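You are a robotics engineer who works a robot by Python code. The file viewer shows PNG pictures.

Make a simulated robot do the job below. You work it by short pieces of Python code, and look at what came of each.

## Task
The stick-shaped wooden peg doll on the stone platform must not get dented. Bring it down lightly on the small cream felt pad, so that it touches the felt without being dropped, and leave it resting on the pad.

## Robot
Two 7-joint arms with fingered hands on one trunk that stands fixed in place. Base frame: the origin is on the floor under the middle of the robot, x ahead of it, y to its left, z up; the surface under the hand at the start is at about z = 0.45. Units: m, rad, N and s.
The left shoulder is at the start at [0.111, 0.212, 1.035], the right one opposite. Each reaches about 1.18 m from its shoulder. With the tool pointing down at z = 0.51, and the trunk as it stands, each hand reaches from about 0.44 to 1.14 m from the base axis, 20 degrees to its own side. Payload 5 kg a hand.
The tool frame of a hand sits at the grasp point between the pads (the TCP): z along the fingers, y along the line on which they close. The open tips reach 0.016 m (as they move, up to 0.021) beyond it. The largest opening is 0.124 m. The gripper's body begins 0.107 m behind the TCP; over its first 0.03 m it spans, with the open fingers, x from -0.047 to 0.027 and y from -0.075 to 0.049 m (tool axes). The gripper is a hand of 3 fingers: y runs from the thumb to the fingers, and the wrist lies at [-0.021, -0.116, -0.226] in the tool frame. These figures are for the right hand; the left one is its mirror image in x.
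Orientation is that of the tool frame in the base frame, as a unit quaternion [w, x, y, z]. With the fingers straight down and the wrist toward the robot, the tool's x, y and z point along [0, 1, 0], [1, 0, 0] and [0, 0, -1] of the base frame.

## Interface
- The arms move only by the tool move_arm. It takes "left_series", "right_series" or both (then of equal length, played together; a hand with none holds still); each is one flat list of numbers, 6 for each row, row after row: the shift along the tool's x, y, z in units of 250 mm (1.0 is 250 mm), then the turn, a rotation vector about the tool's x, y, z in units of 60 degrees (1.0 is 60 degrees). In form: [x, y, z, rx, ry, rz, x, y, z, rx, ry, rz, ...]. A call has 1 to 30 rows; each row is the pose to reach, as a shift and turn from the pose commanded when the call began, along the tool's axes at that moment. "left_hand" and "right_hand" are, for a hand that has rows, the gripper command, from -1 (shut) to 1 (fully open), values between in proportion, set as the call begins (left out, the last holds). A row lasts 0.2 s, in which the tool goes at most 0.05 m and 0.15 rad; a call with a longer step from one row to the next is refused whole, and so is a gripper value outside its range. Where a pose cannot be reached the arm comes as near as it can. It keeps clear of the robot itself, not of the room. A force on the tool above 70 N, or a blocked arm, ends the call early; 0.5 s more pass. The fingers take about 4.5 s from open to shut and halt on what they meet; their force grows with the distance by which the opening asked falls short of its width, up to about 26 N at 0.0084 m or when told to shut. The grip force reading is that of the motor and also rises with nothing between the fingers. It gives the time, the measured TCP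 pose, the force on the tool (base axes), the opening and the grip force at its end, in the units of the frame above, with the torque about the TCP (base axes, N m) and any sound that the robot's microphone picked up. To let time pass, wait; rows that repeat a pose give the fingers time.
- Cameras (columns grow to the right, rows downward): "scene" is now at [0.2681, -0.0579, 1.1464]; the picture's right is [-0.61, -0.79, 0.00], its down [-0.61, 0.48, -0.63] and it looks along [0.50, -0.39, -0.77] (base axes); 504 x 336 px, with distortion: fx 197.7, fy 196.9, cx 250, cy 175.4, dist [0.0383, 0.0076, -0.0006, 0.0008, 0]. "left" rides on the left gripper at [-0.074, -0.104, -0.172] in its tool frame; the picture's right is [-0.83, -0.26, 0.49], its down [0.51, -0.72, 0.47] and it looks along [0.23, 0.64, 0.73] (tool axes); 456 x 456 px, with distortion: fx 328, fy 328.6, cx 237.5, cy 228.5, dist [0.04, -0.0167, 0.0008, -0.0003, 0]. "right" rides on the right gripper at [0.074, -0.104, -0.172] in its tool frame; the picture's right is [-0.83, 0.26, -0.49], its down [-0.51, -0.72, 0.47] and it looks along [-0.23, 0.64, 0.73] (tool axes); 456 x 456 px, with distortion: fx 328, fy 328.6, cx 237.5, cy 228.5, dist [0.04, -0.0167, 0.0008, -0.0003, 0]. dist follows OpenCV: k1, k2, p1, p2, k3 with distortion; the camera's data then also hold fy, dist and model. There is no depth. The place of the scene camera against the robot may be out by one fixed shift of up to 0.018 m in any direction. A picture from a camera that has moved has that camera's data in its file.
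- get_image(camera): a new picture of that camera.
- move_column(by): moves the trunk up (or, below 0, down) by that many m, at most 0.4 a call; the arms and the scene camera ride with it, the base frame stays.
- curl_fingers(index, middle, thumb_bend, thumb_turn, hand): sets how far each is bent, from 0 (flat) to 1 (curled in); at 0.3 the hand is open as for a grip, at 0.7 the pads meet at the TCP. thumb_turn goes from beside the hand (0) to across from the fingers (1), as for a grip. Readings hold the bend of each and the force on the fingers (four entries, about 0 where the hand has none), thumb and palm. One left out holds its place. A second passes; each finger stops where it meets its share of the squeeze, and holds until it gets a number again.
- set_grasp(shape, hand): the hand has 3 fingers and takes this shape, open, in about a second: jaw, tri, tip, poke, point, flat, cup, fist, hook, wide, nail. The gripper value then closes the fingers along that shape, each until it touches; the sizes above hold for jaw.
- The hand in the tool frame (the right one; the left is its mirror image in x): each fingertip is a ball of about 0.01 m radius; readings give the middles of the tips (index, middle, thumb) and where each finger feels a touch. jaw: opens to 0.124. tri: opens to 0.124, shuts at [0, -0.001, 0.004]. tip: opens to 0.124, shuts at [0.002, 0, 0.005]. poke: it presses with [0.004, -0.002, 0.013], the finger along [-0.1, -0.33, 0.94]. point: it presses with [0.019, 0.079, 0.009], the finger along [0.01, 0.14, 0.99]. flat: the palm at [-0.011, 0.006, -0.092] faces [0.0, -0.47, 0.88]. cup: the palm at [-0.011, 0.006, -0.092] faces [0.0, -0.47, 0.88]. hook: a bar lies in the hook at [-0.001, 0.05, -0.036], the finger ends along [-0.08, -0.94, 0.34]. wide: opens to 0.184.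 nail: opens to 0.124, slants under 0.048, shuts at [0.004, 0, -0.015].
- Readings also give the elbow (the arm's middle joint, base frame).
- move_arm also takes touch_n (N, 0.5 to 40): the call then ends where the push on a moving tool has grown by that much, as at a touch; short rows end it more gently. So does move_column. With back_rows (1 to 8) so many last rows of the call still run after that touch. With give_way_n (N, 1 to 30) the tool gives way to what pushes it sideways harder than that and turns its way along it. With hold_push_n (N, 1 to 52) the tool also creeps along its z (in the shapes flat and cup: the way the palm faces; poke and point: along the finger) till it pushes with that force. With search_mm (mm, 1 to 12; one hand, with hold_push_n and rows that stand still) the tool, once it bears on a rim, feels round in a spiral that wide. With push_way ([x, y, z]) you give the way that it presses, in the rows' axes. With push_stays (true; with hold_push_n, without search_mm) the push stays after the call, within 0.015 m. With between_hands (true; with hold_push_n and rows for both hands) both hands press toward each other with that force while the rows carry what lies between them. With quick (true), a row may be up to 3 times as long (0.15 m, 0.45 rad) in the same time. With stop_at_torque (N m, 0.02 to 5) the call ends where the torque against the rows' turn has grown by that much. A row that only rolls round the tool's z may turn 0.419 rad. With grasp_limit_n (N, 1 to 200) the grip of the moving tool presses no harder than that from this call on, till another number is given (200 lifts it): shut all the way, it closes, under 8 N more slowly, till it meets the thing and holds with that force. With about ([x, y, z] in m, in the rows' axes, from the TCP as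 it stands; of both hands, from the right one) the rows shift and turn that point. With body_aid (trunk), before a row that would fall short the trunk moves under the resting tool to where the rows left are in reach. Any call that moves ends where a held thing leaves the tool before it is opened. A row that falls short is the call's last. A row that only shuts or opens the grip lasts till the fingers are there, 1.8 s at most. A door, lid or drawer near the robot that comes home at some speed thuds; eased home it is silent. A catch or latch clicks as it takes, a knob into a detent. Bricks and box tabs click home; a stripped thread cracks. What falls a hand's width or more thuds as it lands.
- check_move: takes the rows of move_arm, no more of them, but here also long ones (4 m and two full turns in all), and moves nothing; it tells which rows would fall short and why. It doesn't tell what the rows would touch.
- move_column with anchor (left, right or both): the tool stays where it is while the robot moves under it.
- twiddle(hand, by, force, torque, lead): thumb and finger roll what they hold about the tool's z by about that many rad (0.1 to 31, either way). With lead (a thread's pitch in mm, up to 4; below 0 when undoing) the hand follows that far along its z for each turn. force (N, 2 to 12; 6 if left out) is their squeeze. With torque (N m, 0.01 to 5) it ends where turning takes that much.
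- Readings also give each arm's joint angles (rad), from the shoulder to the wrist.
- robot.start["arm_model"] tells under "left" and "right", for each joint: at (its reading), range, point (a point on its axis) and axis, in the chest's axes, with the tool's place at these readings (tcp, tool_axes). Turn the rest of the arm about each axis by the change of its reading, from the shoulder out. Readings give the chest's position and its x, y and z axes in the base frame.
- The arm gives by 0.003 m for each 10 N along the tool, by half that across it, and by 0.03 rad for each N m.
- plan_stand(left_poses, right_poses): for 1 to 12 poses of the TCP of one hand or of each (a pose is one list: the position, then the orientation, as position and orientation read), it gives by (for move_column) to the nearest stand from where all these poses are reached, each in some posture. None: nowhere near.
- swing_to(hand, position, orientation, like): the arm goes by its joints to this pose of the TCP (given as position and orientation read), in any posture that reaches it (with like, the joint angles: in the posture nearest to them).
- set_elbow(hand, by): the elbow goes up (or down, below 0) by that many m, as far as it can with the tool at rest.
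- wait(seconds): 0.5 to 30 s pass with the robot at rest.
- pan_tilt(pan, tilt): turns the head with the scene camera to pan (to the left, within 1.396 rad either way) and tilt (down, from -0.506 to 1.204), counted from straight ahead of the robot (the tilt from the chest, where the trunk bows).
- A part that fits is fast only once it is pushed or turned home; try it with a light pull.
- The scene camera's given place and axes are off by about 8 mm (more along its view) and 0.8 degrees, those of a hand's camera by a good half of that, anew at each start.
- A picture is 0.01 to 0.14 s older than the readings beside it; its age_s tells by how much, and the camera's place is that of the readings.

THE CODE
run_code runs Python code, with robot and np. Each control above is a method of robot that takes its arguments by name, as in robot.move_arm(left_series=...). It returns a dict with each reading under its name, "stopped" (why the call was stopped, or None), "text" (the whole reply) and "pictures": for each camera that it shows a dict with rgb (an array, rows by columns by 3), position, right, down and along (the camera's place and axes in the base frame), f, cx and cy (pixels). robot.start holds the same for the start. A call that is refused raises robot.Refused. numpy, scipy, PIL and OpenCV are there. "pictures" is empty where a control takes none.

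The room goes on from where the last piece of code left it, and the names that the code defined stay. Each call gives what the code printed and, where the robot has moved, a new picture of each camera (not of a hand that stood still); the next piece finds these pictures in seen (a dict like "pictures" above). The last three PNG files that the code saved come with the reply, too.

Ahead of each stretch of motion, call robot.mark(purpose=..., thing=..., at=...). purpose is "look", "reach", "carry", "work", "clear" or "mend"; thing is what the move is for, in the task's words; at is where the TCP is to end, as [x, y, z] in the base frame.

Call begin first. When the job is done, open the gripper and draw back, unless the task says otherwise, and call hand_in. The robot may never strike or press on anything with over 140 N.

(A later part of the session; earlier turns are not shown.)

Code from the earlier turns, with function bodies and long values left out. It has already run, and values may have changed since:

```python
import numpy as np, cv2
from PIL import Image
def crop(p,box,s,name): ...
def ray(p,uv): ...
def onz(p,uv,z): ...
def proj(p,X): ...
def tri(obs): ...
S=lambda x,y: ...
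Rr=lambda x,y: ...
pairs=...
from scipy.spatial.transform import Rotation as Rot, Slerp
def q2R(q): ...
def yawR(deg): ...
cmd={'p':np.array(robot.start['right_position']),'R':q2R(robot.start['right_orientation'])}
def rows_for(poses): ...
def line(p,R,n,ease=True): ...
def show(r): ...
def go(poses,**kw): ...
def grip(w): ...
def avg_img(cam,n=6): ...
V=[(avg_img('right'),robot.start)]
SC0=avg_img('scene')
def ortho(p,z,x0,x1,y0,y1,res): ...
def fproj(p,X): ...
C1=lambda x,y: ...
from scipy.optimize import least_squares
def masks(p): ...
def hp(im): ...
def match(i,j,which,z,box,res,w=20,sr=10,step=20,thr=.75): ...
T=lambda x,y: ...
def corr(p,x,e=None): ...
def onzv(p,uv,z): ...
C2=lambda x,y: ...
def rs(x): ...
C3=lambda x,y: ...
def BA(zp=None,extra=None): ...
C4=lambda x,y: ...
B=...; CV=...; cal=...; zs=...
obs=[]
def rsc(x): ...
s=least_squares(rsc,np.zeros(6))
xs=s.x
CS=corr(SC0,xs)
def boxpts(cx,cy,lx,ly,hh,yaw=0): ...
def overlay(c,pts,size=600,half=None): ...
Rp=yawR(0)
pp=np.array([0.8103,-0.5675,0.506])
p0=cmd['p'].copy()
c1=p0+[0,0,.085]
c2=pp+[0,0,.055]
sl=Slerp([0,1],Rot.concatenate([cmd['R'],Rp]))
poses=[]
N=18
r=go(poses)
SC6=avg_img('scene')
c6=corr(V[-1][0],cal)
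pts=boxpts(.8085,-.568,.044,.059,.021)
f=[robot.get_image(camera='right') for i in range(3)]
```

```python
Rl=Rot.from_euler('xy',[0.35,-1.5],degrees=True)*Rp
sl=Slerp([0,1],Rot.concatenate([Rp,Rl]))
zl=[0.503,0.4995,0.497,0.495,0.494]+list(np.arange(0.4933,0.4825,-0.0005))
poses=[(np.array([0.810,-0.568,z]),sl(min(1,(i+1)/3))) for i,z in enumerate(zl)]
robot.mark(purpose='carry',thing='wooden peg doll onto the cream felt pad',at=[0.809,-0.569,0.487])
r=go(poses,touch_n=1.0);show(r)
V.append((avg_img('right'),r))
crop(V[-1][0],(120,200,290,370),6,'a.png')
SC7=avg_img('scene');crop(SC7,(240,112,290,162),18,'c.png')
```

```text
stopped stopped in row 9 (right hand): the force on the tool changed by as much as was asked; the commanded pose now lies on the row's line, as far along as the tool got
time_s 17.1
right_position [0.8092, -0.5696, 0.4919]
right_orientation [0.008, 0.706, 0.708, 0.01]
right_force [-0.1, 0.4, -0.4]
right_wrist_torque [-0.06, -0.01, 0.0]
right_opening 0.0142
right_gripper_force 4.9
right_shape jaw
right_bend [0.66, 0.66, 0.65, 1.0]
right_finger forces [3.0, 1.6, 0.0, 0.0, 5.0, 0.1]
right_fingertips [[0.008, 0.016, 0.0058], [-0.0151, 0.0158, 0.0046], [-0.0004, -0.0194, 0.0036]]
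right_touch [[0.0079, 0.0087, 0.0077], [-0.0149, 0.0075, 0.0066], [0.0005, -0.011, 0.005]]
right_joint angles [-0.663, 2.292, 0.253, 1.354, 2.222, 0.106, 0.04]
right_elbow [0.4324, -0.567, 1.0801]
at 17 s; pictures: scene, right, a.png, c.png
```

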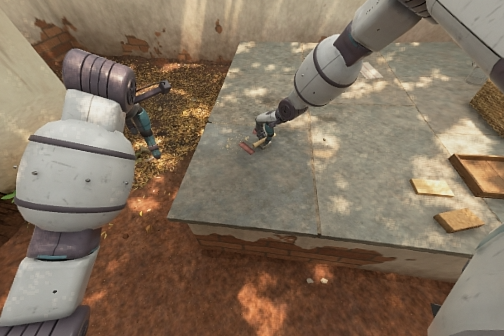

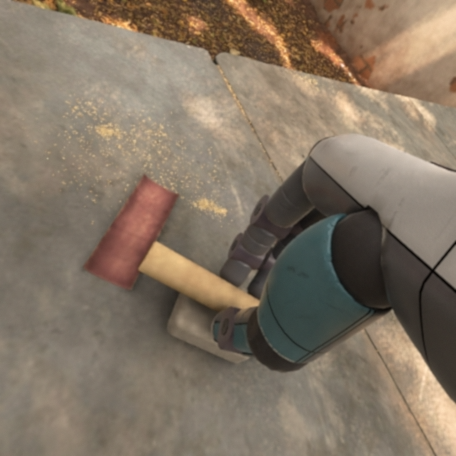

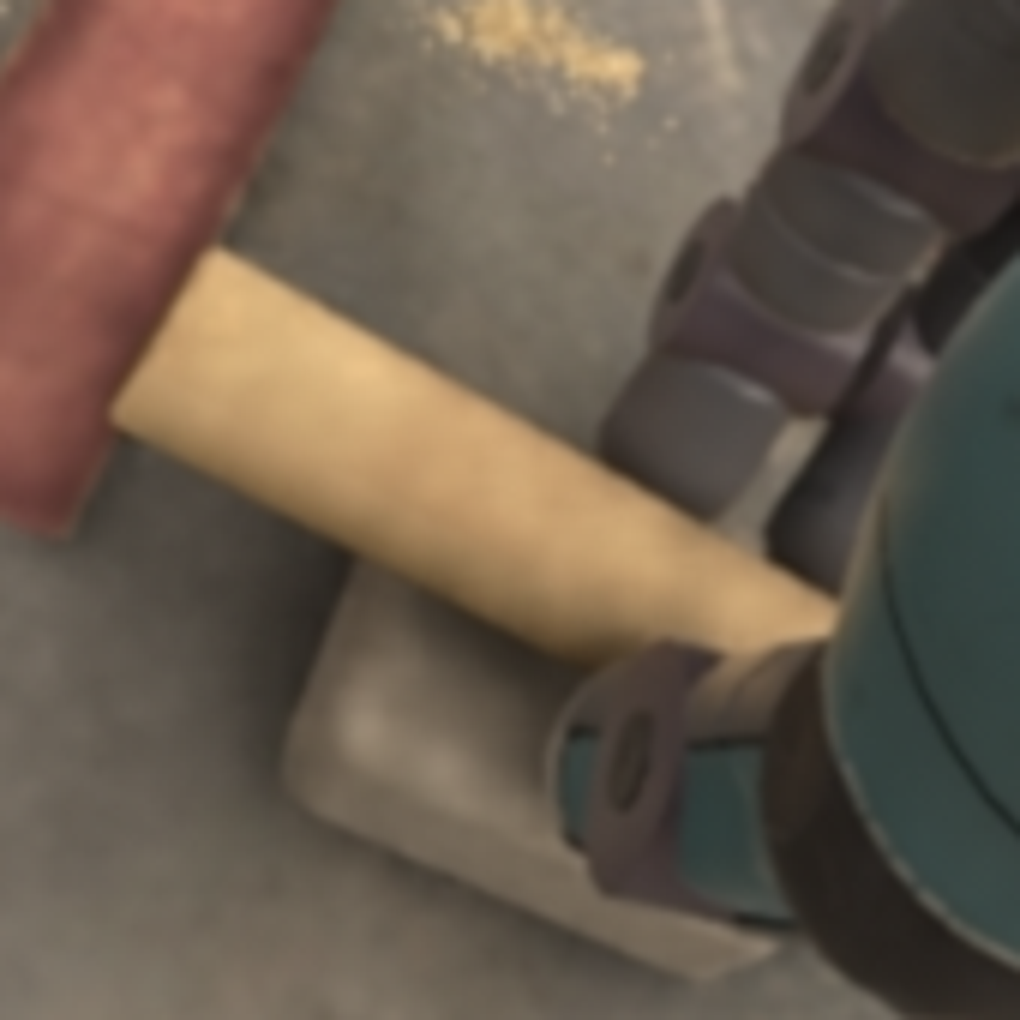

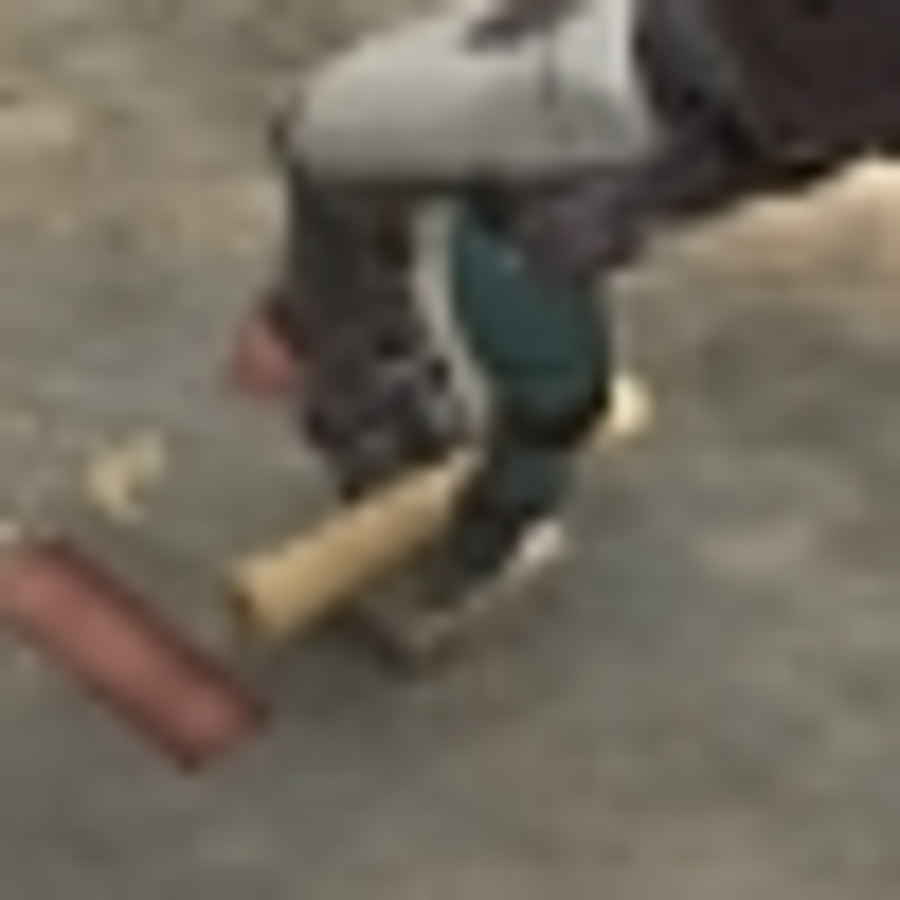

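```python
r=robot.wait(seconds=1.0);show(r)
```

```text
stopped None
time_s 18.1
right_position [0.8093, -0.5696, 0.4921]
right_orientation [0.008, 0.706, 0.708, 0.01]
right_force [0.0, -0.8, 0.2]
right_mean force [-0.02, -0.13, 0.36]
right_wrist_torque [0.03, 0.01, -0.02]
right_opening 0.013
right_gripper_force 5.3
right_shape jaw
right_bend [0.66, 0.66, 0.66, 1.0]
right_finger forces [3.4, 1.5, 0.0, 0.1, 5.0, 0.0]
right_fingertips [[0.008, 0.016, 0.0058], [-0.0151, 0.0158, 0.0046], [-0.0003, -0.0203, 0.004]]
right_touch [[0.0094, 0.0077, 0.0071], [-0.0151, 0.0086, 0.0068], [-0.0002, -0.0108, 0.0055]]
right_joint angles [-0.661, 2.292, 0.253, 1.354, 2.222, 0.105, 0.04]
right_elbow [0.4324, -0.567, 1.0801]
at 18 s; pictures: scene
```

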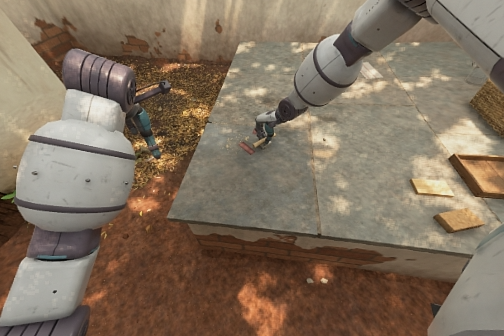

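```python
cmd['R']=Rl;cmd['p']=np.array([0.810,-0.568,0.4921])
poses=[(np.array([0.810,-0.568,0.4921-0.0004*(i+1)]),Rl) for i in range(22)]
r=go(poses,touch_n=1.8);show(r)
V.append((avg_img('right'),r))
crop(V[-1][0],(120,200,290,370),6,'a.png')
SC8=avg_img('scene');crop(SC8,(240,112,290,162),18,'c.png')
```

```text
stopped stopped in row 6 (right hand): the force on the tool changed by as much as was asked; the commanded pose now lies on the row's line, as far along as the tool got
time_s 19.8
right_position [0.8093, -0.5695, 0.4918]
right_orientation [0.008, 0.706, 0.708, 0.01]
right_force [0.3, -0.2, 1.5]
right_wrist_torque [-0.01, 0.0, 0.02]
right_opening 0.013
right_gripper_force 5.3
right_shape jaw
right_bend [0.66, 0.66, 0.66, 1.0]
right_finger forces [3.2, 1.5, 0.0, 0.1, 5.3, 0.0]
right_fingertips [[0.008, 0.016, 0.0058], [-0.0151, 0.0158, 0.0046], [-0.0003, -0.0203, 0.004]]
right_touch [[0.0097, 0.0081, 0.0074], [-0.0152, 0.0078, 0.0073], [0.0005, -0.0115, 0.0056]]
right_joint angles [-0.663, 2.293, 0.255, 1.354, 2.222, 0.106, 0.042]
right_elbow [0.4324, -0.567, 1.0801]
at 20 s; pictures: scene, a.png, c.png
```

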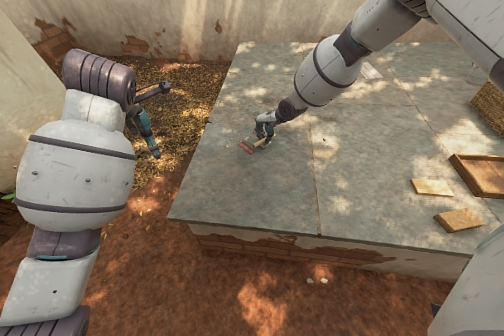

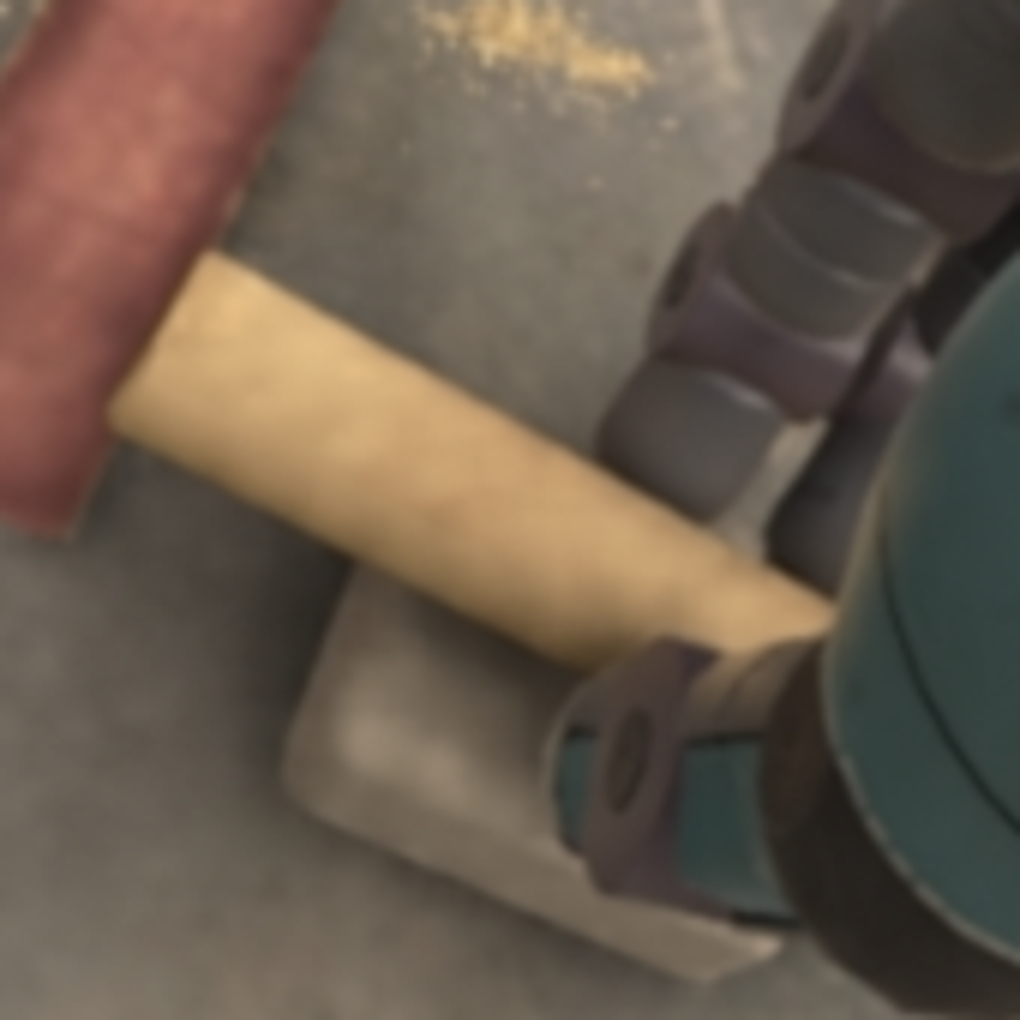

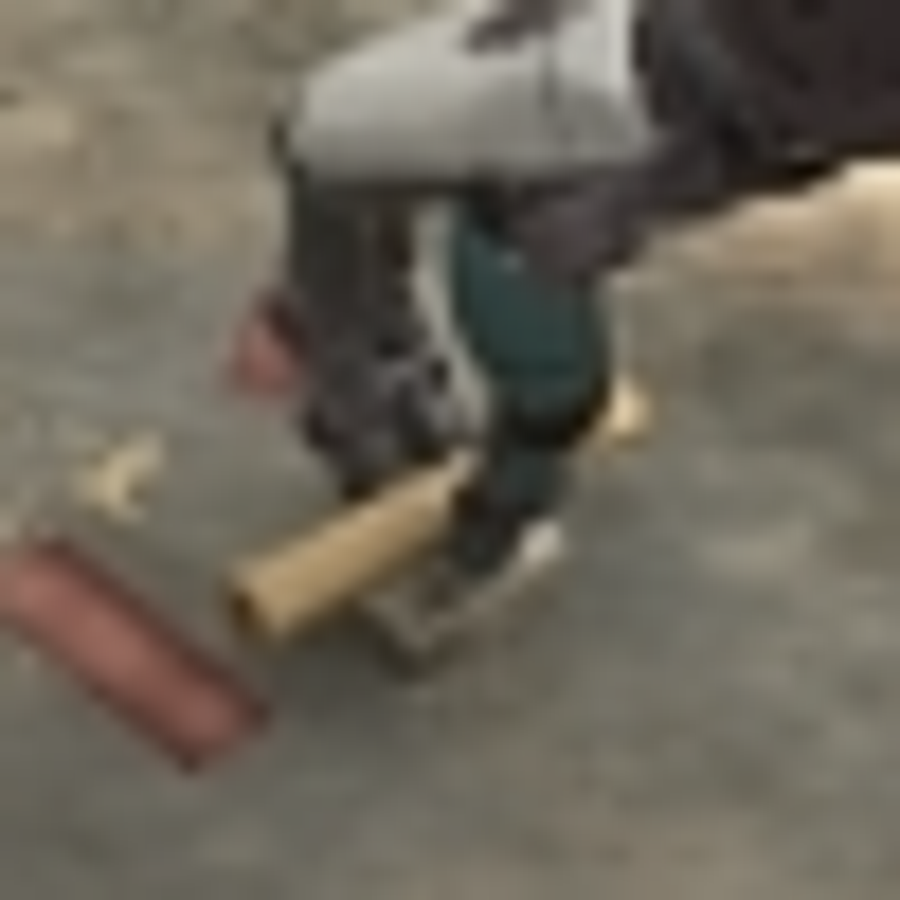

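```python
cmd['R']=Rl;cmd['p']=np.array([0.810,-0.568,0.4918]);pr=cmd['p'].copy()
robot.mark(purpose='clear',thing='wooden peg doll',at=[0.809,-0.569,0.494])
r=go([(pr+[0,0,dz],Rl) for dz in (0,0,0.0005,0.001,0.002)],right_hand=grip(0.034));show(r)
V.append((avg_img('right'),r))
crop(V[-1][0],(120,200,290,370),6,'a.png')
SC9=avg_img('scene');crop(SC9,(240,112,290,162),18,'c.png')
```

```text
stopped None
time_s 22.0
right_position [0.8092, -0.5688, 0.4933]
right_orientation [0.008, 0.706, 0.708, 0.01]
right_force [0.6, -1.0, -0.8]
right_wrist_torque [0.03, 0.02, 0.01]
right_opening 0.0331
right_gripper_force 0.0
right_shape jaw
right_bend [0.59, 0.59, 0.59, 1.0]
right_finger forces [0.1, 0.0, 0.0, 0.0, 0.0, 0.0]
right_fingertips [[0.0087, 0.0265, 0.0053], [-0.0166, 0.0264, 0.0048], [-0.0001, -0.0279, 0.0038]]
right_joint angles [-0.658, 2.295, 0.248, 1.358, 2.224, 0.108, 0.042]
right_elbow [0.4341, -0.5648, 1.0753]
at 22 s; pictures: scene, right, a.png, c.png
```

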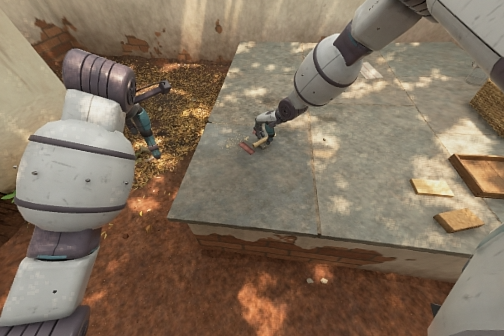

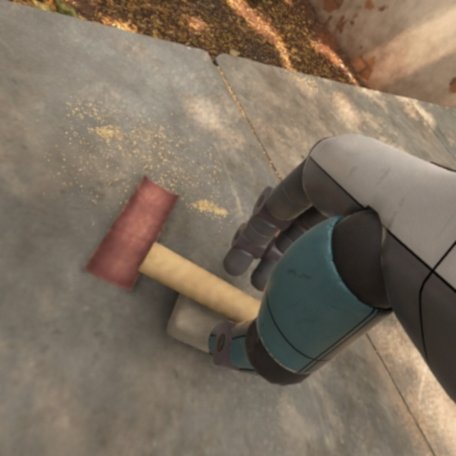

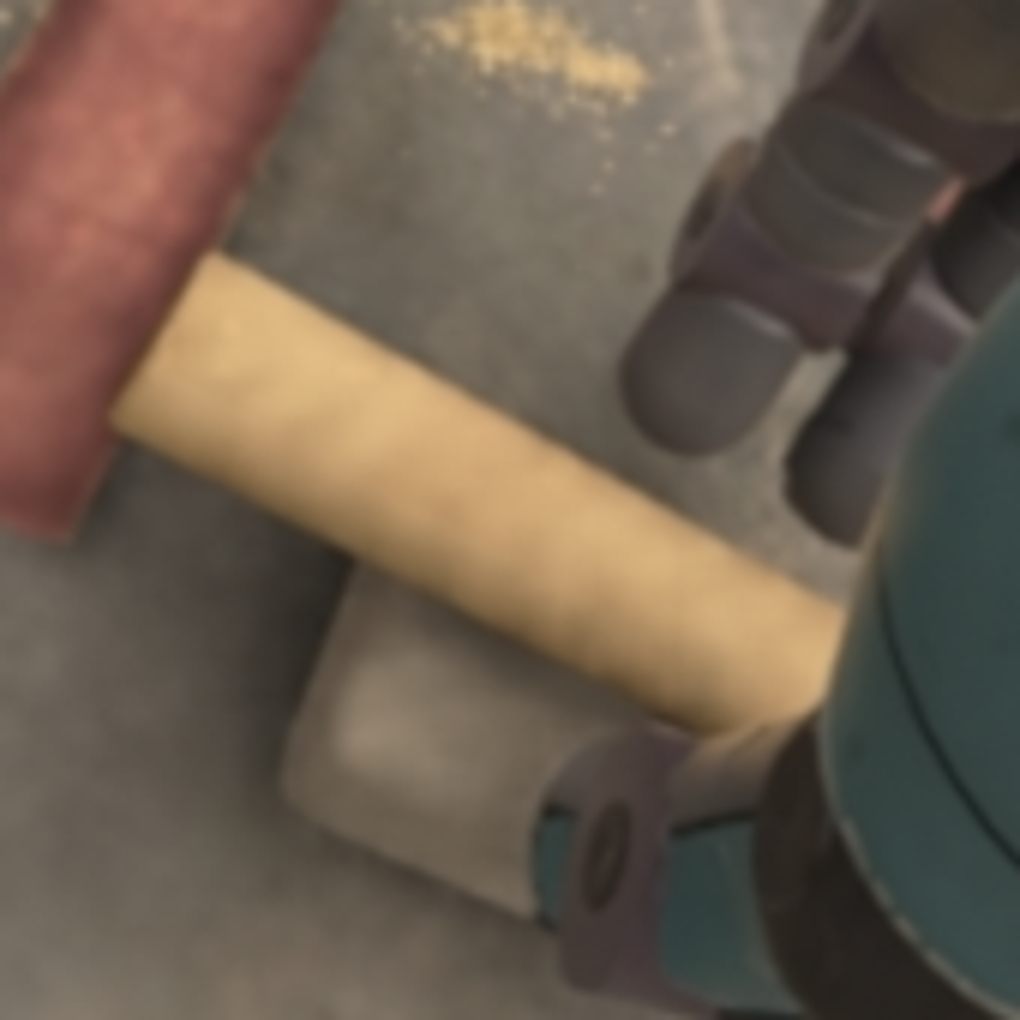

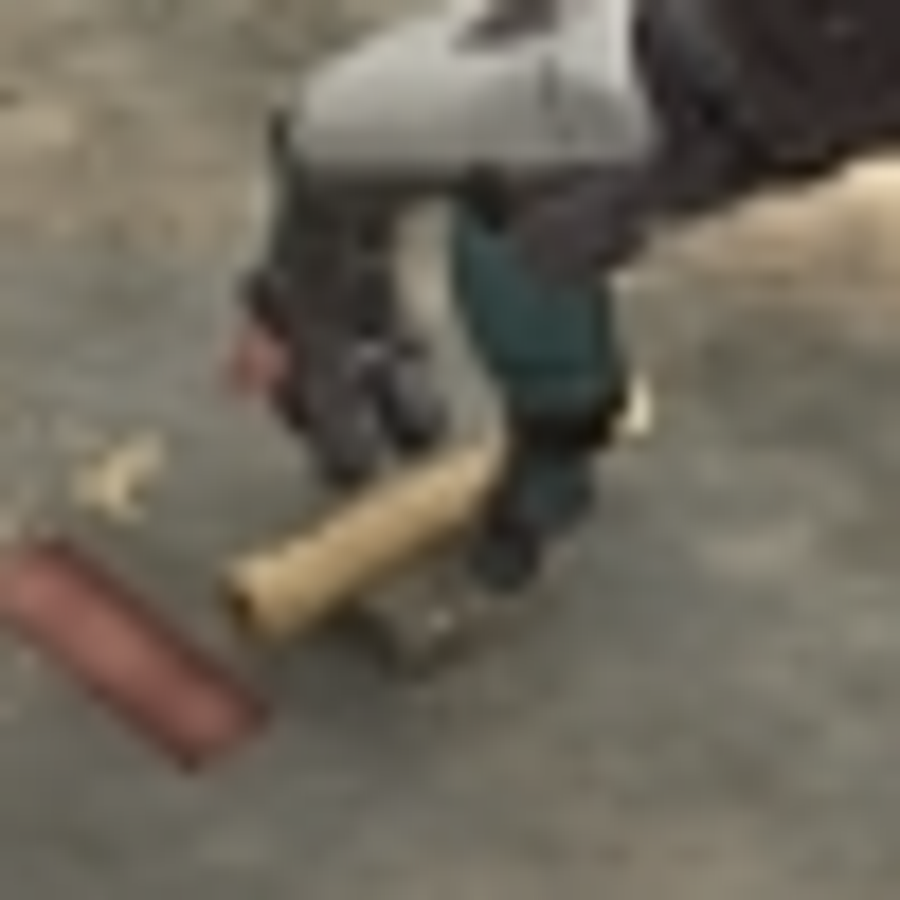

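```python
pe=np.array([0.70,-0.62,0.63])
robot.mark(purpose='clear',thing='wooden peg doll',at=[float(x) for x in pe])
p0=cmd['p'].copy();c1=p0+[0,0,.05];c2=p0+[0,0,.12];poses=[];N=16
for i in range(1,N+1):
    t=i/N;s_=t*t*(3-2*t)
    poses.append(((1-s_)**3*p0+3*s_*(1-s_)**2*c1+3*s_*s_*(1-s_)*c2+s_**3*pe,Rl))
r=go(poses,right_hand=1);show(r)
V.append((avg_img('right'),r))
crop(V[-1][0],(110,180,280,350),6,'a.png')
SC10=avg_img('scene');crop(SC10,(240,112,290,162),18,'c.png')
```

```text
stopped None
time_s 25.7
right_position [0.7005, -0.6221, 0.6299]
right_orientation [0.008, 0.706, 0.708, 0.01]
right_force [0.3, -0.6, -0.2]
right_wrist_torque [-0.01, -0.02, 0.04]
right_opening 0.1139
right_gripper_force 0.0
right_shape jaw
right_bend [0.31, 0.3, 0.35, 0.97]
right_finger forces [0.1, 0.0, 0.0, 0.1, 0.2, 0.0]
right_fingertips [[0.0089, 0.0707, 0.0041], [-0.0162, 0.0722, 0.0059], [0.0003, -0.0723, 0.0016]]
right_joint angles [-0.054, 2.15, -0.187, 1.696, 2.129, 0.056, 0.007]
right_elbow [0.3087, -0.6163, 1.2031]
at 27 s; pictures: scene, right, a.png, c.png
```

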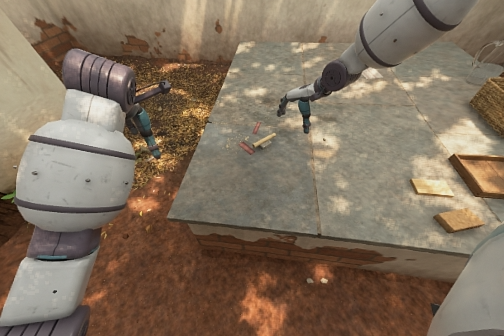

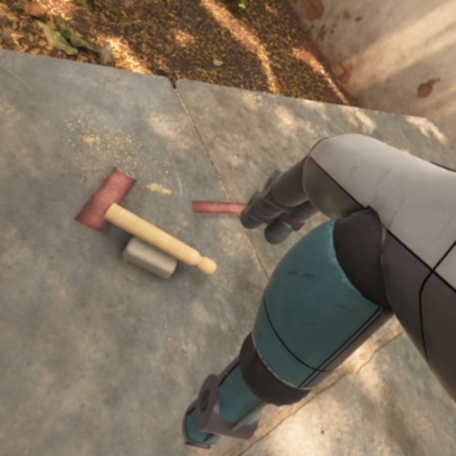

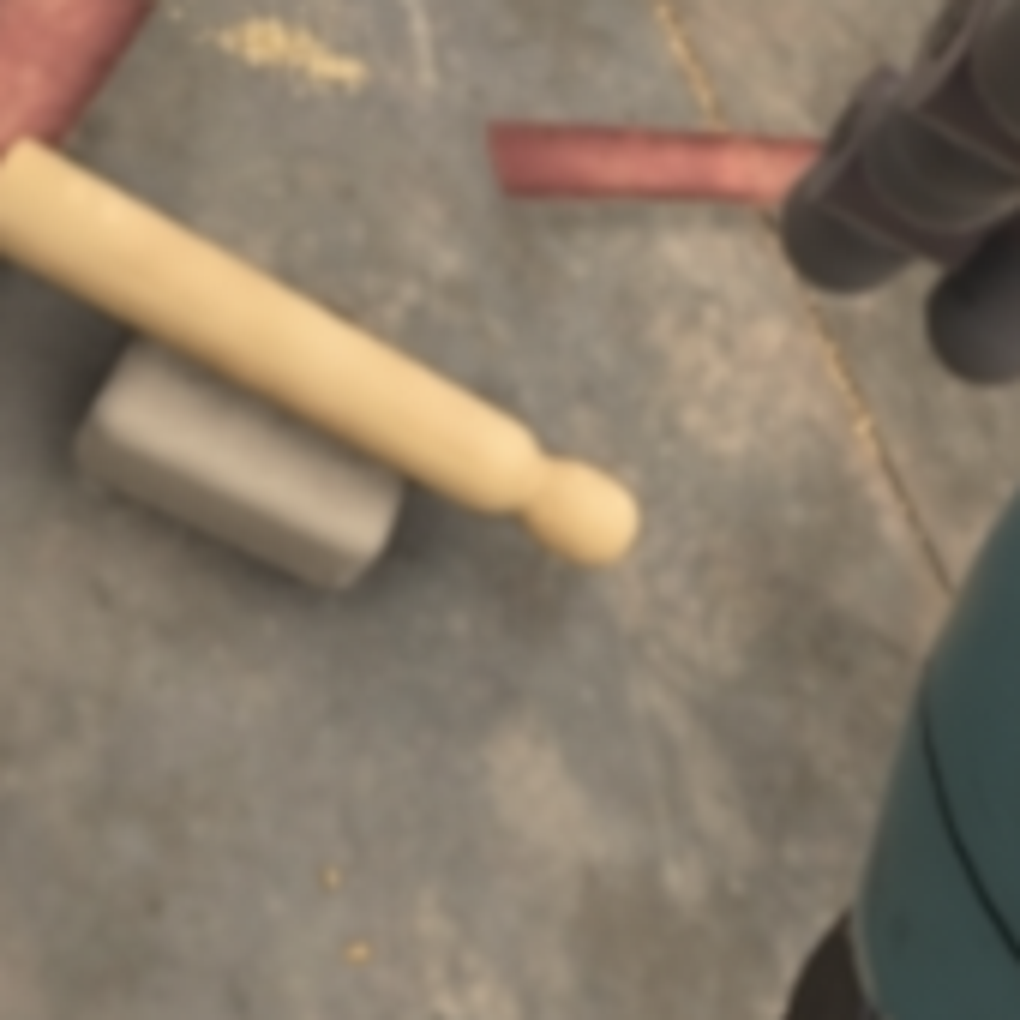

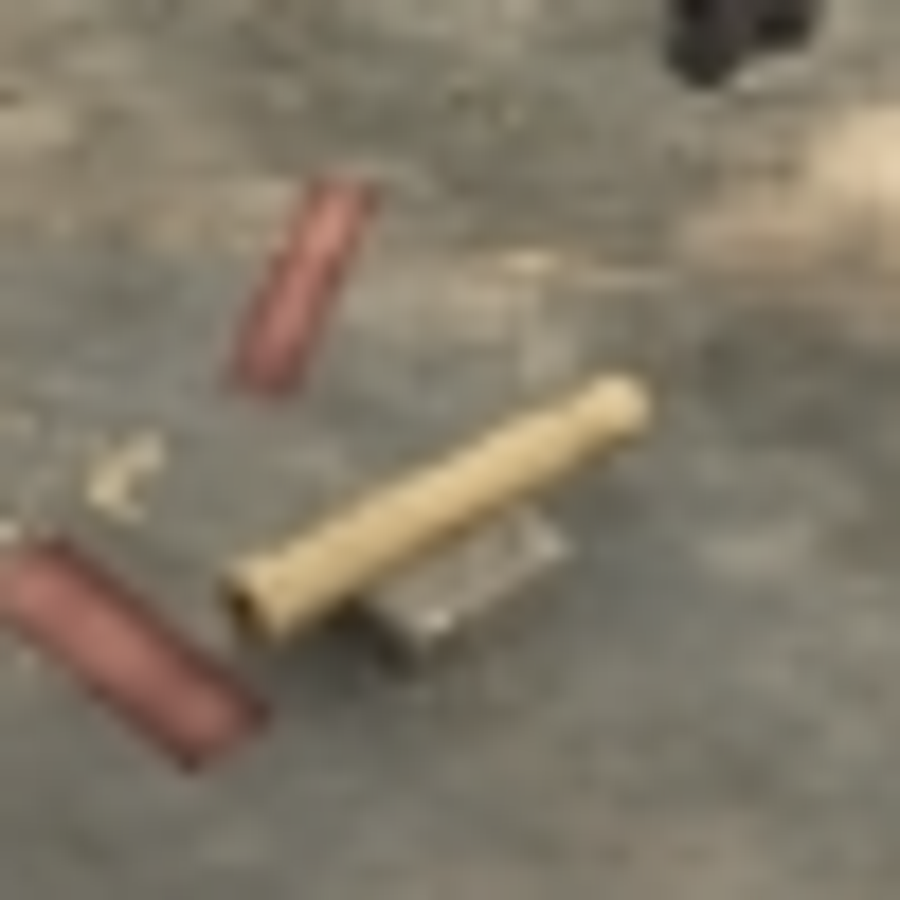

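```python
a=avg_img('right');r=robot.wait(seconds=2);b2=avg_img('right')
def cen(p):
    im=p['rgb'][200:280,100:222].astype(float);m=(im[...,0]>190)&(im[...,1]-im[...,2]>35)
    y,x=np.nonzero(m);return x.mean(),y.mean(),m.sum()
print(cen(a),cen(b2),r['right_opening'])
```

```text
(np.float64(59.78177458033573), np.float64(37.24400479616307), np.int64(1668)) (np.float64(59.87719298245614), np.float64(37.27041742286752), np.int64(1653)) 0.1139
at 32 s; pictures: scene
```

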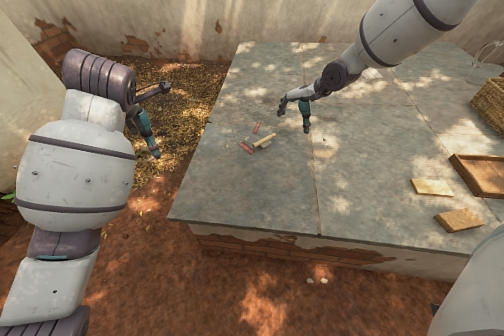

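Request:
hand_in()

```text
Handed in.
```

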